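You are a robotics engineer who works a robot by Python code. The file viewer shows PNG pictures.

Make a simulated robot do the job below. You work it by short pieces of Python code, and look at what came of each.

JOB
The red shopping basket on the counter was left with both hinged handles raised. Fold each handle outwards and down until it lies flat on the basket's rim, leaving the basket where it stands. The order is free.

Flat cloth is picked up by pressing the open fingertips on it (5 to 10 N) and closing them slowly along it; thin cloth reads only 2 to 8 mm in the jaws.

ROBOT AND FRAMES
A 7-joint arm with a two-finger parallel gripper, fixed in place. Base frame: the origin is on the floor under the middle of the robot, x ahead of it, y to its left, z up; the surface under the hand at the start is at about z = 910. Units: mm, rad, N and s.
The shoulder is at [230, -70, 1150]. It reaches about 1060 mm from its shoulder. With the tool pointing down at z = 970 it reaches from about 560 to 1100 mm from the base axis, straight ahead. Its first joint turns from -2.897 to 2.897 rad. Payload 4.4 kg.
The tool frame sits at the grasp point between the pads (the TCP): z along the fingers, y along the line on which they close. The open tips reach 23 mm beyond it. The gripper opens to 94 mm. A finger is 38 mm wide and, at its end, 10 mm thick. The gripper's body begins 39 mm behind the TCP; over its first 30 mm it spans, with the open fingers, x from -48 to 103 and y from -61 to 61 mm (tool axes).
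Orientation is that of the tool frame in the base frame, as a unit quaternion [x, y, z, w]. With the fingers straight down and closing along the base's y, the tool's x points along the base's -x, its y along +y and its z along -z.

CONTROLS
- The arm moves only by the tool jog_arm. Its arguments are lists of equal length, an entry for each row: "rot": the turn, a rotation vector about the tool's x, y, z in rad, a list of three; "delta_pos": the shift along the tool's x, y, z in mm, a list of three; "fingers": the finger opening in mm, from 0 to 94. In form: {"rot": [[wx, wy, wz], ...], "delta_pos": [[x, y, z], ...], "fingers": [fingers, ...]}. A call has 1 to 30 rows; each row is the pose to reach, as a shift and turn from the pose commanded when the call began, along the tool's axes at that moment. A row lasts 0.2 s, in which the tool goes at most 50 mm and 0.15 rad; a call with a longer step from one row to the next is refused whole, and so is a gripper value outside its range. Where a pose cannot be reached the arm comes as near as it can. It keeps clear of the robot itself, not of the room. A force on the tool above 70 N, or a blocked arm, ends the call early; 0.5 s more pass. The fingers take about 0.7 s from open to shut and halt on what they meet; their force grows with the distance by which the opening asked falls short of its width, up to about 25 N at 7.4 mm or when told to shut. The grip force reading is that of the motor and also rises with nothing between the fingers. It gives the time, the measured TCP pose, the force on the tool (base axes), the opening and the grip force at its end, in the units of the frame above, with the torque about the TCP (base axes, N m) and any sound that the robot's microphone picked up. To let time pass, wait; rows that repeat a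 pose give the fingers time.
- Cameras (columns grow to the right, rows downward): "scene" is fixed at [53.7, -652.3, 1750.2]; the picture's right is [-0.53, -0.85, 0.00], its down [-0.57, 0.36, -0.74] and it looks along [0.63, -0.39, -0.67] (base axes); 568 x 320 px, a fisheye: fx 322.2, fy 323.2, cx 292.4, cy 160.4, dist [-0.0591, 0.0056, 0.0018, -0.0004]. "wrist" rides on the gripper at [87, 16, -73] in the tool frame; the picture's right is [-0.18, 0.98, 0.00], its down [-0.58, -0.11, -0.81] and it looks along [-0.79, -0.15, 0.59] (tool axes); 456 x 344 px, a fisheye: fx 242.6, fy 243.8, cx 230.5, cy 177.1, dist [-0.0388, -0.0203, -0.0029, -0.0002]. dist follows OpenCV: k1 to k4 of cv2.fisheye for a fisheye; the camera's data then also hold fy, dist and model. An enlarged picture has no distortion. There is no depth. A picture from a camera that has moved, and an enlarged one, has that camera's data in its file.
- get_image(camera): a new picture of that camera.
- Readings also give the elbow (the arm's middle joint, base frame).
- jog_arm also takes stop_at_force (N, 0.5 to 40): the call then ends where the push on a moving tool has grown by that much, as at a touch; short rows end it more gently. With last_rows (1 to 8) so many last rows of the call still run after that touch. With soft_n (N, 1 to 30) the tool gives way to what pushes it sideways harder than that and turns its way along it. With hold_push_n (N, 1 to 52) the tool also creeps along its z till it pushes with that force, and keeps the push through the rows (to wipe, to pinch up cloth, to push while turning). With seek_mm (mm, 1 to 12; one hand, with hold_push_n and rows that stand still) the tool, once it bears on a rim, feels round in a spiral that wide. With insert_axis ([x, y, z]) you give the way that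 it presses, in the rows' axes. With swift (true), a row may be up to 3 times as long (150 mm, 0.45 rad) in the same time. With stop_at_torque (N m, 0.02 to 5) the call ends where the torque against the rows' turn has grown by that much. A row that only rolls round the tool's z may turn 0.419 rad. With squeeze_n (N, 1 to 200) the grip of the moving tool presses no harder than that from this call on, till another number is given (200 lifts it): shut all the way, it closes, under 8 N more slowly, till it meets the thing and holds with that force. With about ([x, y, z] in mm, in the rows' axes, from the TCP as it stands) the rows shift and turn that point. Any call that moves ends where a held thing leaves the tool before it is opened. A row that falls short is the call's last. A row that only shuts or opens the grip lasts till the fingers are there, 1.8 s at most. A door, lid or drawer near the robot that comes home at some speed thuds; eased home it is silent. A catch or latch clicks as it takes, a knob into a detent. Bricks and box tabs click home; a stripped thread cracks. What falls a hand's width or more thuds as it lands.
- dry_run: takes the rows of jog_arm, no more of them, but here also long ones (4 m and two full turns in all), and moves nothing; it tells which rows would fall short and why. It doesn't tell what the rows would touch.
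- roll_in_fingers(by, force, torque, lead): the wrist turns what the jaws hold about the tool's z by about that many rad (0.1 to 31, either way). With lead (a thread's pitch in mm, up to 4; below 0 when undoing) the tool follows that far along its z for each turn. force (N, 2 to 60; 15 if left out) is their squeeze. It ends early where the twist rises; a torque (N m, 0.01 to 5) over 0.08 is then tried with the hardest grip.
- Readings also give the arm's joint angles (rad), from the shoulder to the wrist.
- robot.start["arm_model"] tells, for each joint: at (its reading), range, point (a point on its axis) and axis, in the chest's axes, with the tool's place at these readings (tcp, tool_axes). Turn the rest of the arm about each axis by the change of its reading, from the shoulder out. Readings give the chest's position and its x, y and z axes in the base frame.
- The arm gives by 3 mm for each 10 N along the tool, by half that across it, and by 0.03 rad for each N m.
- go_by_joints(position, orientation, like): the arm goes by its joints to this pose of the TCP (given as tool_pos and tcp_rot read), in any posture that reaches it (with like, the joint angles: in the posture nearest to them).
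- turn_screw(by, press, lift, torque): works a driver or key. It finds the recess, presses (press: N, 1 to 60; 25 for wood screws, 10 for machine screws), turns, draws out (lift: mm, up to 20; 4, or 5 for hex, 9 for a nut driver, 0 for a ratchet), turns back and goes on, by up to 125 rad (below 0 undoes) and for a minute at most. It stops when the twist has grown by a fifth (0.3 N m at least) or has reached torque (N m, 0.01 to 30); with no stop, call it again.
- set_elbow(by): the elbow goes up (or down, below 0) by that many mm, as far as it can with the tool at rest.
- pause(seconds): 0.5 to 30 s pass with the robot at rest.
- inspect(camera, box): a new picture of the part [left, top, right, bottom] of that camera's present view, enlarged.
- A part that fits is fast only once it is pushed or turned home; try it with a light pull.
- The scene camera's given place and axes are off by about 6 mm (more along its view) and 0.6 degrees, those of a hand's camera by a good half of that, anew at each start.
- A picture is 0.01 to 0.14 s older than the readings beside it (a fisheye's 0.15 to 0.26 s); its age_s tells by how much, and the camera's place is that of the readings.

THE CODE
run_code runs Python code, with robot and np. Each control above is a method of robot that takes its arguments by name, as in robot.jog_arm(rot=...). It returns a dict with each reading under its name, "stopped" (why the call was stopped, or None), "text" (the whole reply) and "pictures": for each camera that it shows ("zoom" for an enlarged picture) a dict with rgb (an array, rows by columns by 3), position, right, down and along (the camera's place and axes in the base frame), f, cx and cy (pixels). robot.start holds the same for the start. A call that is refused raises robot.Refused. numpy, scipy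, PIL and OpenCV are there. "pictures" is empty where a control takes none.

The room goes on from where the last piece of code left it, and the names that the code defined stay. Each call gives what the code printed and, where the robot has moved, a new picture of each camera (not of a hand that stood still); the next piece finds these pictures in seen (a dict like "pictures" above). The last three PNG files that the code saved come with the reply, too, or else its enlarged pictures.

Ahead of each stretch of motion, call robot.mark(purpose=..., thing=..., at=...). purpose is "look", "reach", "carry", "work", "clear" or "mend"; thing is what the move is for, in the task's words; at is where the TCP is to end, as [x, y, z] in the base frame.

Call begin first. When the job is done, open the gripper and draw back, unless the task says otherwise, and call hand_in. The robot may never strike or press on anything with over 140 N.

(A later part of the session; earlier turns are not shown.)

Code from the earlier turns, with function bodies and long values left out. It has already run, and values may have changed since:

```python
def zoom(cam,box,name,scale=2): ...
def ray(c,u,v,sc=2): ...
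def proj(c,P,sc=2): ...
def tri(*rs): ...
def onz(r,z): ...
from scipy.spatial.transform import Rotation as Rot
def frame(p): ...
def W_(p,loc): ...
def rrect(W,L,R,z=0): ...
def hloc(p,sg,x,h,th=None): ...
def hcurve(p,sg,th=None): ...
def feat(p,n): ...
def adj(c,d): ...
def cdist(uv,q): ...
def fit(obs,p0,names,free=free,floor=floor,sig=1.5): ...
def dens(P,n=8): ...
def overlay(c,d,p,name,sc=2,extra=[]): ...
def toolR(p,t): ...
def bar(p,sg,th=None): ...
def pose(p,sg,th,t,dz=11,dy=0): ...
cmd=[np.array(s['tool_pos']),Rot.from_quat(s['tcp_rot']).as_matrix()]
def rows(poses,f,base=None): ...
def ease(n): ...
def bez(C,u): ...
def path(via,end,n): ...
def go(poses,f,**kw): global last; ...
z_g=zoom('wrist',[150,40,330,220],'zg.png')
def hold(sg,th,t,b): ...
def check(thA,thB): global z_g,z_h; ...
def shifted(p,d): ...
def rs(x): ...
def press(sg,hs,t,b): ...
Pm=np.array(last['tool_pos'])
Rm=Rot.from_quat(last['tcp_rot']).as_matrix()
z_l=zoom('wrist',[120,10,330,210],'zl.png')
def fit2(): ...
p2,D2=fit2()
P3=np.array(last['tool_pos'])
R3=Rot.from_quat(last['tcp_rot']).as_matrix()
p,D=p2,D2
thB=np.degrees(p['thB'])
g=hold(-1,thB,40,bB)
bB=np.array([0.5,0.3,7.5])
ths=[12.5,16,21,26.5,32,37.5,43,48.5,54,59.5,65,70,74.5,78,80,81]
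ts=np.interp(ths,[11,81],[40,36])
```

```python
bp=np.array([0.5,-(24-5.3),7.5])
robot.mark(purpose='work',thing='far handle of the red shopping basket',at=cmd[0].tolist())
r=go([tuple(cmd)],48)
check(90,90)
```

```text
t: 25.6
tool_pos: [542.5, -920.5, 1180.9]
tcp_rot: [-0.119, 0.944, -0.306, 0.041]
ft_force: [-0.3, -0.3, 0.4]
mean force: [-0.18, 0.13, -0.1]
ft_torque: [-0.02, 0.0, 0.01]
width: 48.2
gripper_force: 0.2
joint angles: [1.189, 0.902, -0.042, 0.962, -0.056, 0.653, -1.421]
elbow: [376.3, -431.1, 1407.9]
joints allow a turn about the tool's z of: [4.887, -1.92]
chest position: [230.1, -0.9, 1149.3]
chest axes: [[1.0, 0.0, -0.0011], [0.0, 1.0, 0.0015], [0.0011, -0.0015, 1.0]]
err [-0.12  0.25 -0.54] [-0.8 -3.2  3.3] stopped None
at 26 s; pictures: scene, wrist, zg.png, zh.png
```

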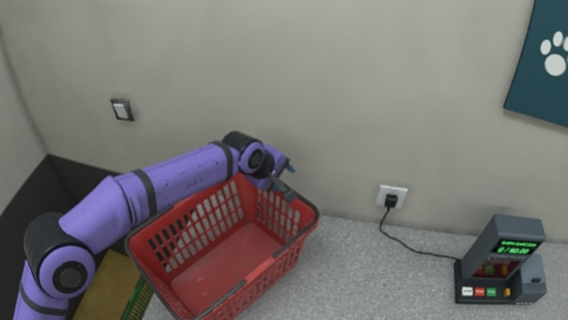

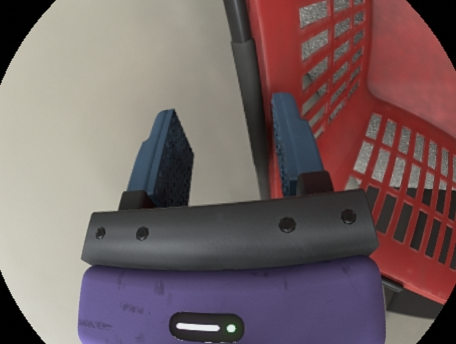

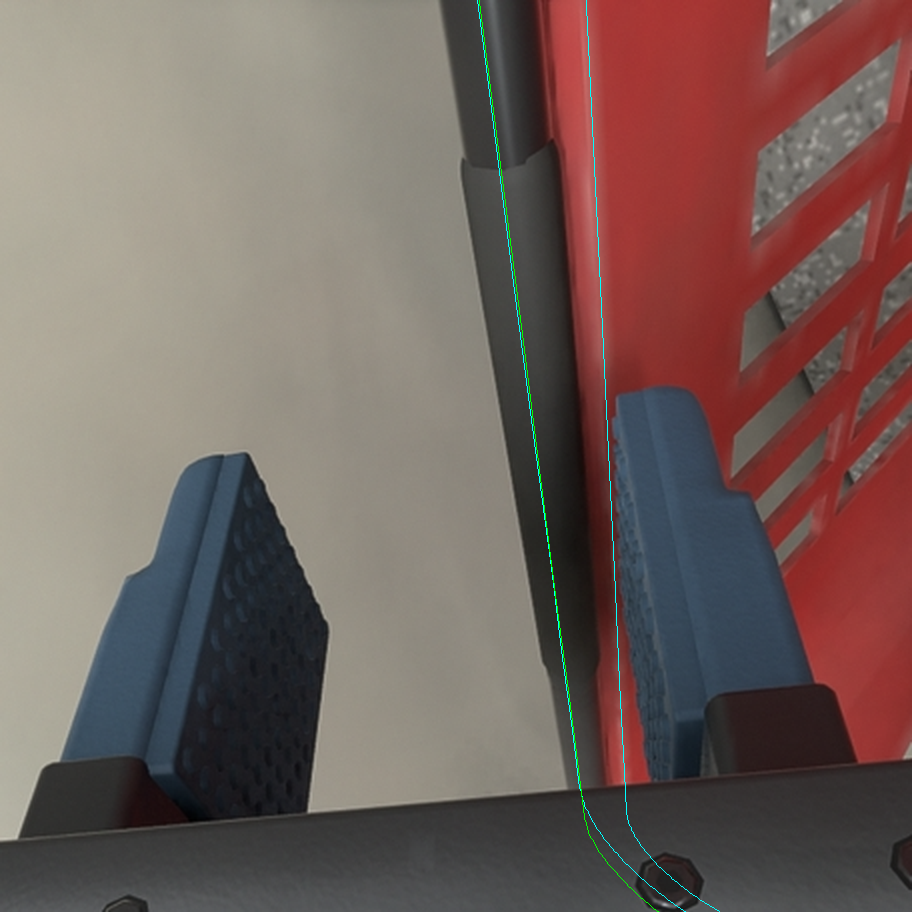

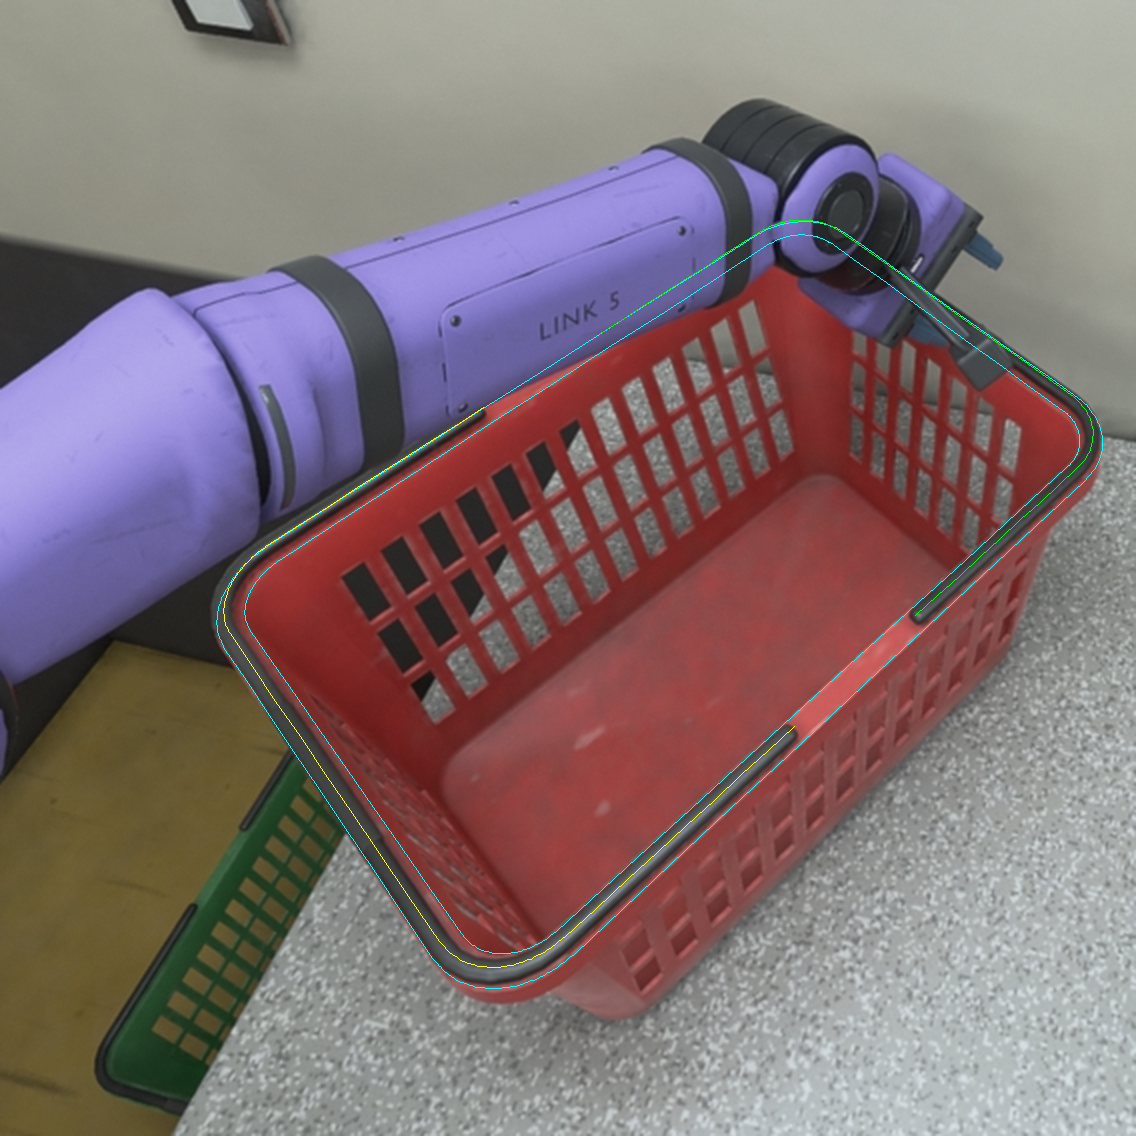

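```python
end=(cmd[0]-240*cmd[1][:,2],cmd[1])
robot.mark(purpose='clear',thing='far handle of the red shopping basket',at=end[0].tolist())
r=go(path([],end,9),[48,48,60,76,94,94,94,94,94])
z_m=zoom('scene',[120,130,325,320],'zm.png')
z_n=zoom('scene',[220,150,330,270],'zn.png')
z_o=zoom('wrist',[200,10,440,220],'zo.png')
```

```text
t: 27.8
tool_pos: [507.8, -785.9, 1375.4]
tcp_rot: [-0.119, 0.944, -0.305, 0.036]
ft_force: [0.8, 0.1, 0.6]
ft_torque: [0.01, -0.01, -0.04]
width: 93.7
gripper_force: 0.0
joint angles: [1.147, 0.468, -0.054, 1.265, -0.079, 0.791, -1.403]
elbow: [332.5, -296.7, 1546.5]
joints allow a turn about the tool's z of: [5.061, -1.92]
chest position: [230.0, -0.5, 1149.4]
chest axes: [[1.0, 0.0, -0.0011], [0.0, 1.0, 0.0012], [0.0011, -0.0012, 1.0]]
err [ 0.5  -1.73 -0.2 ] [-3.9  6.   0.4] stopped None
zm.png {'position': array([  53.7, -652.3, 1750.2]), 'right': array([-0.53, -0.85,  0.  ]), 'down': array([-0.57,  0.36, -0.74]), 'along': array([ 0.63, -0.39, -0.67]), 'f': 710.7, 'cx': 487.8, 'cy': 96.5, 'age_s': 0.187, 'rgb': (568, 568, 3)}
zn.png {'position': array([  53.7, -652.3, 1750.2]), 'right': array([-0.53, -0.85,  0.  ]), 'down': array([-0.57,  0.36, -0.74]), 'along': array([ 0.63, -0.39, -0.67]), 'f': 1433.3, 'cx': 368.3, 'cy': 47.2, 'age_s': 0.187, 'rgb': (568, 568, 3)}
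zo.png {'position': array([ 408.3, -752.7, 1426.7]), 'right': array([-0.02,  0.82, -0.57]), 'down': array([0.47, 0.51, 0.72]), 'along': array([ 0.88, -0.25, -0.4 ]), 'f': 189.1, 'cx': 50.2, 'cy': 405.4, 'age_s': 0.182, 'rgb': (456, 456, 3)}
at 28 s; pictures: scene, wrist, zm.png, zn.png, zo.png
```

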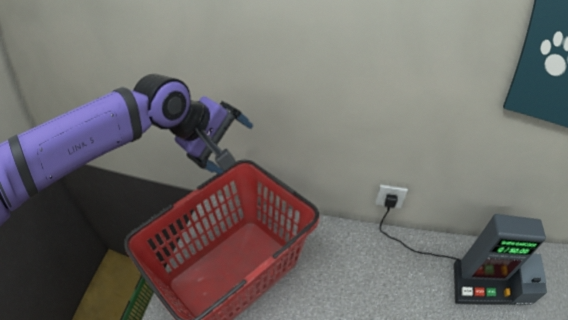

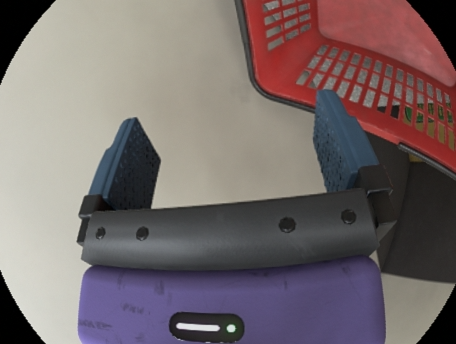

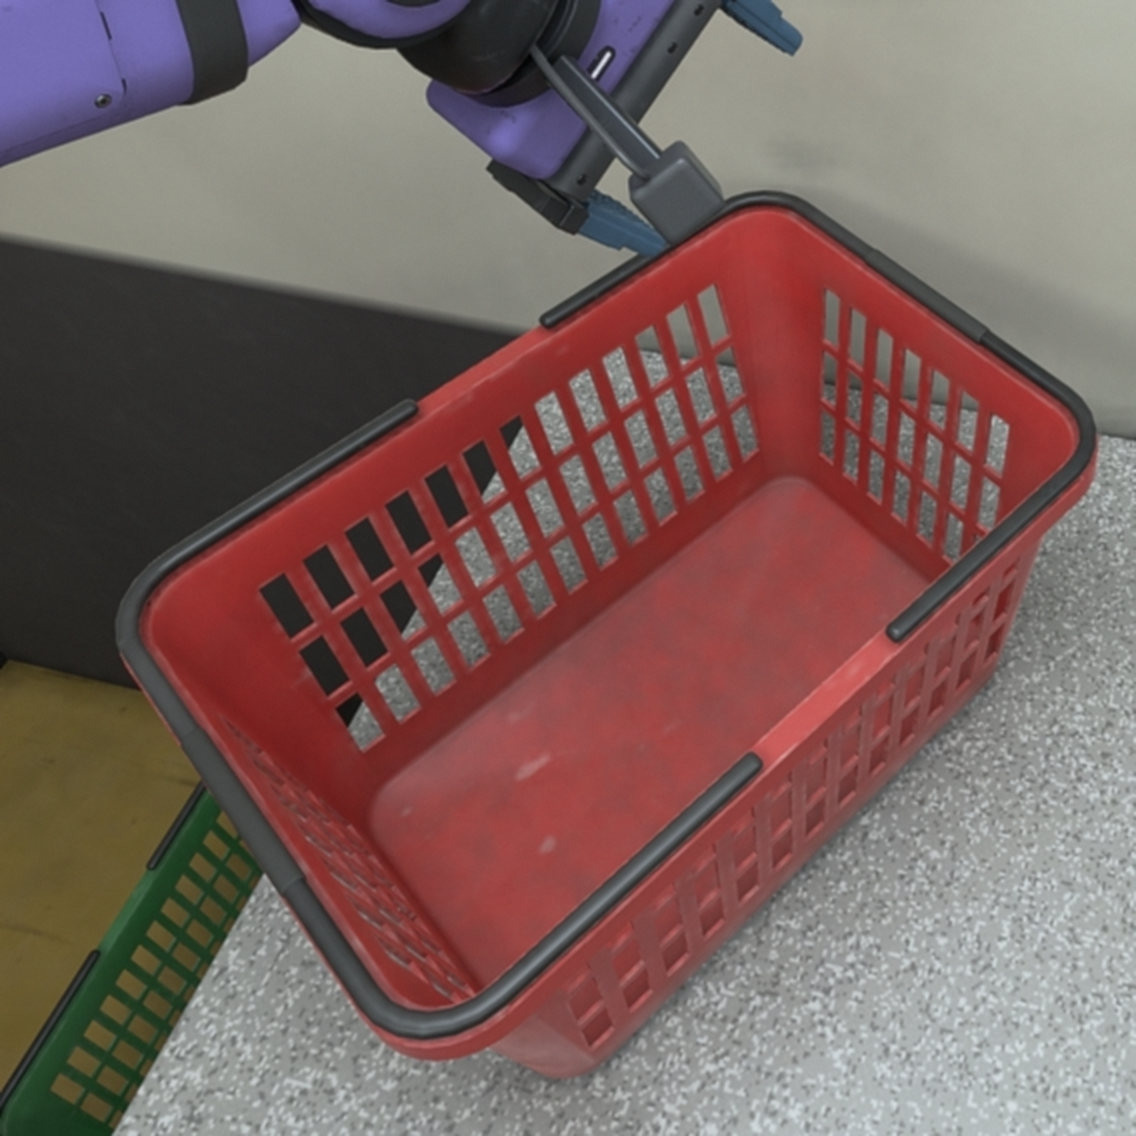

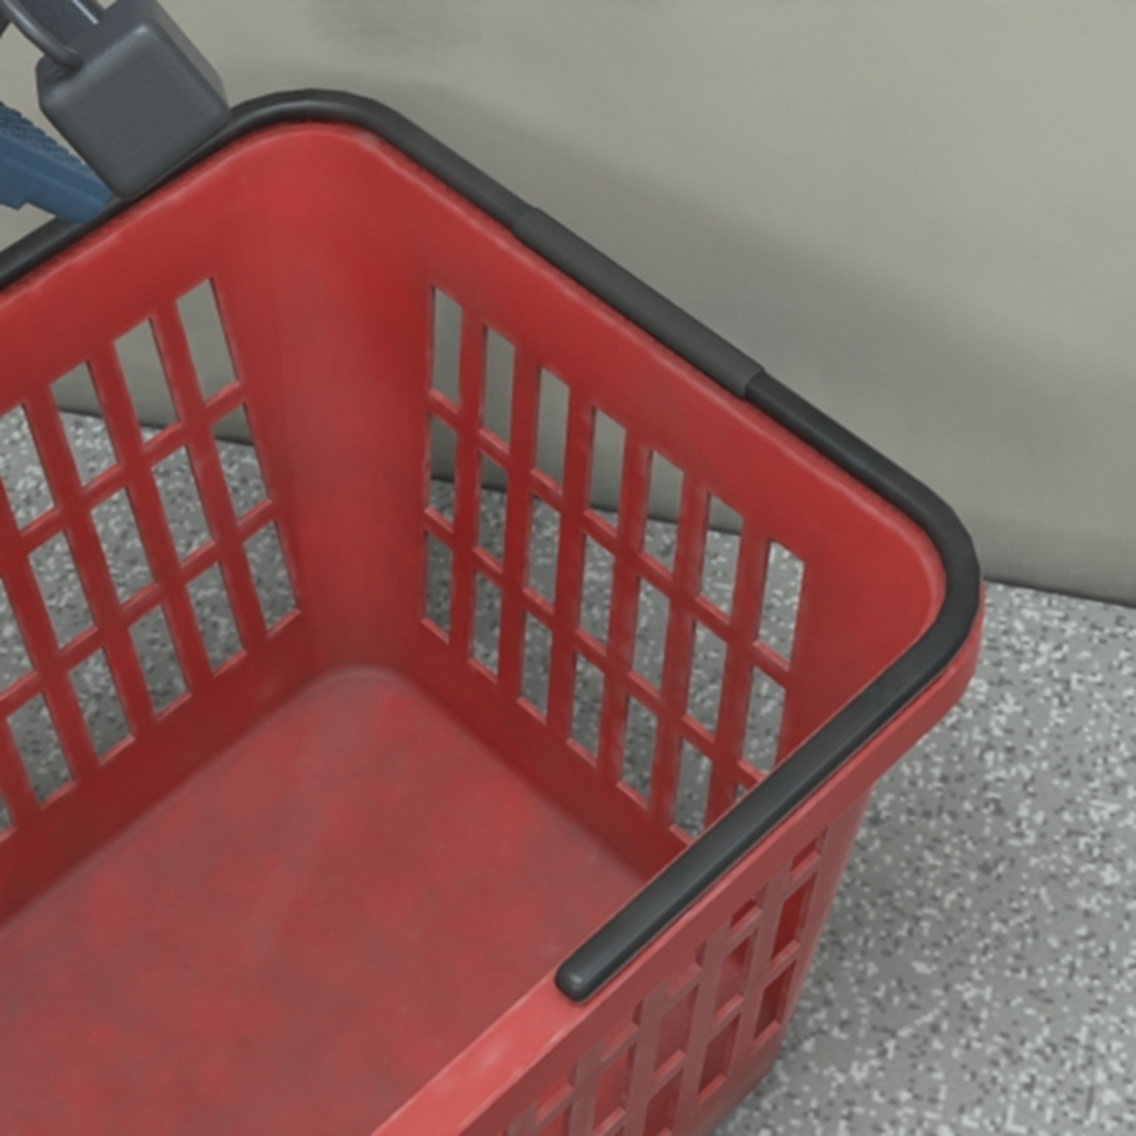

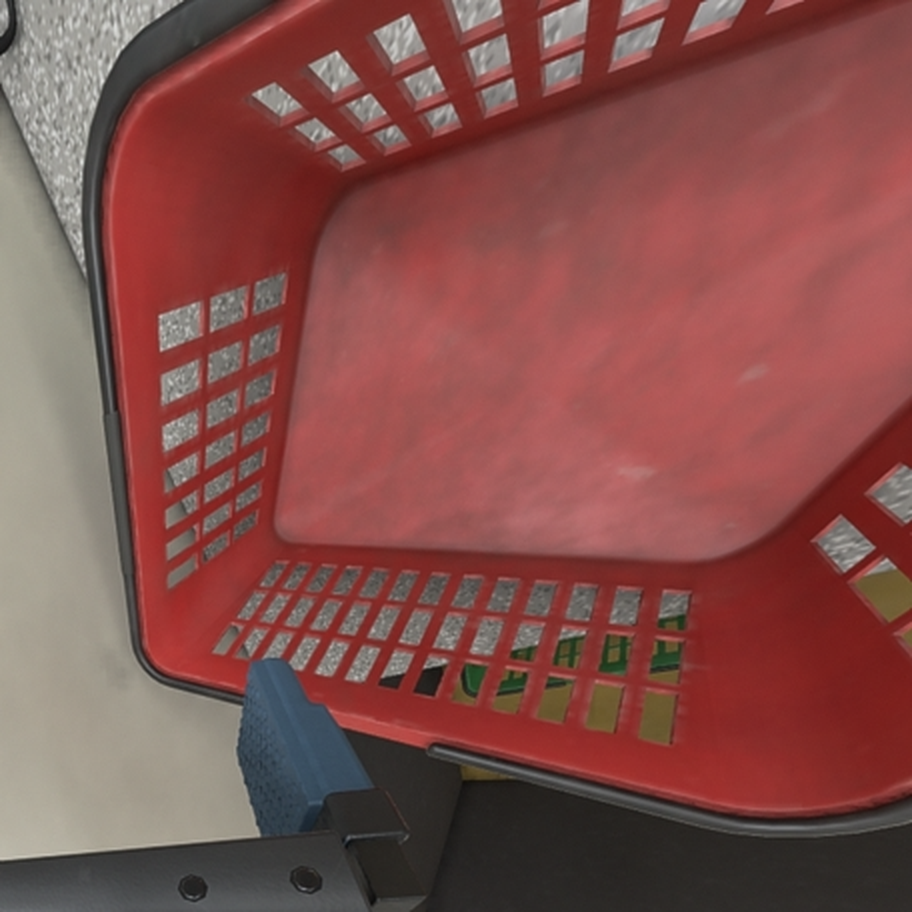

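Request:
hand_in()

```text
Handed in.
```

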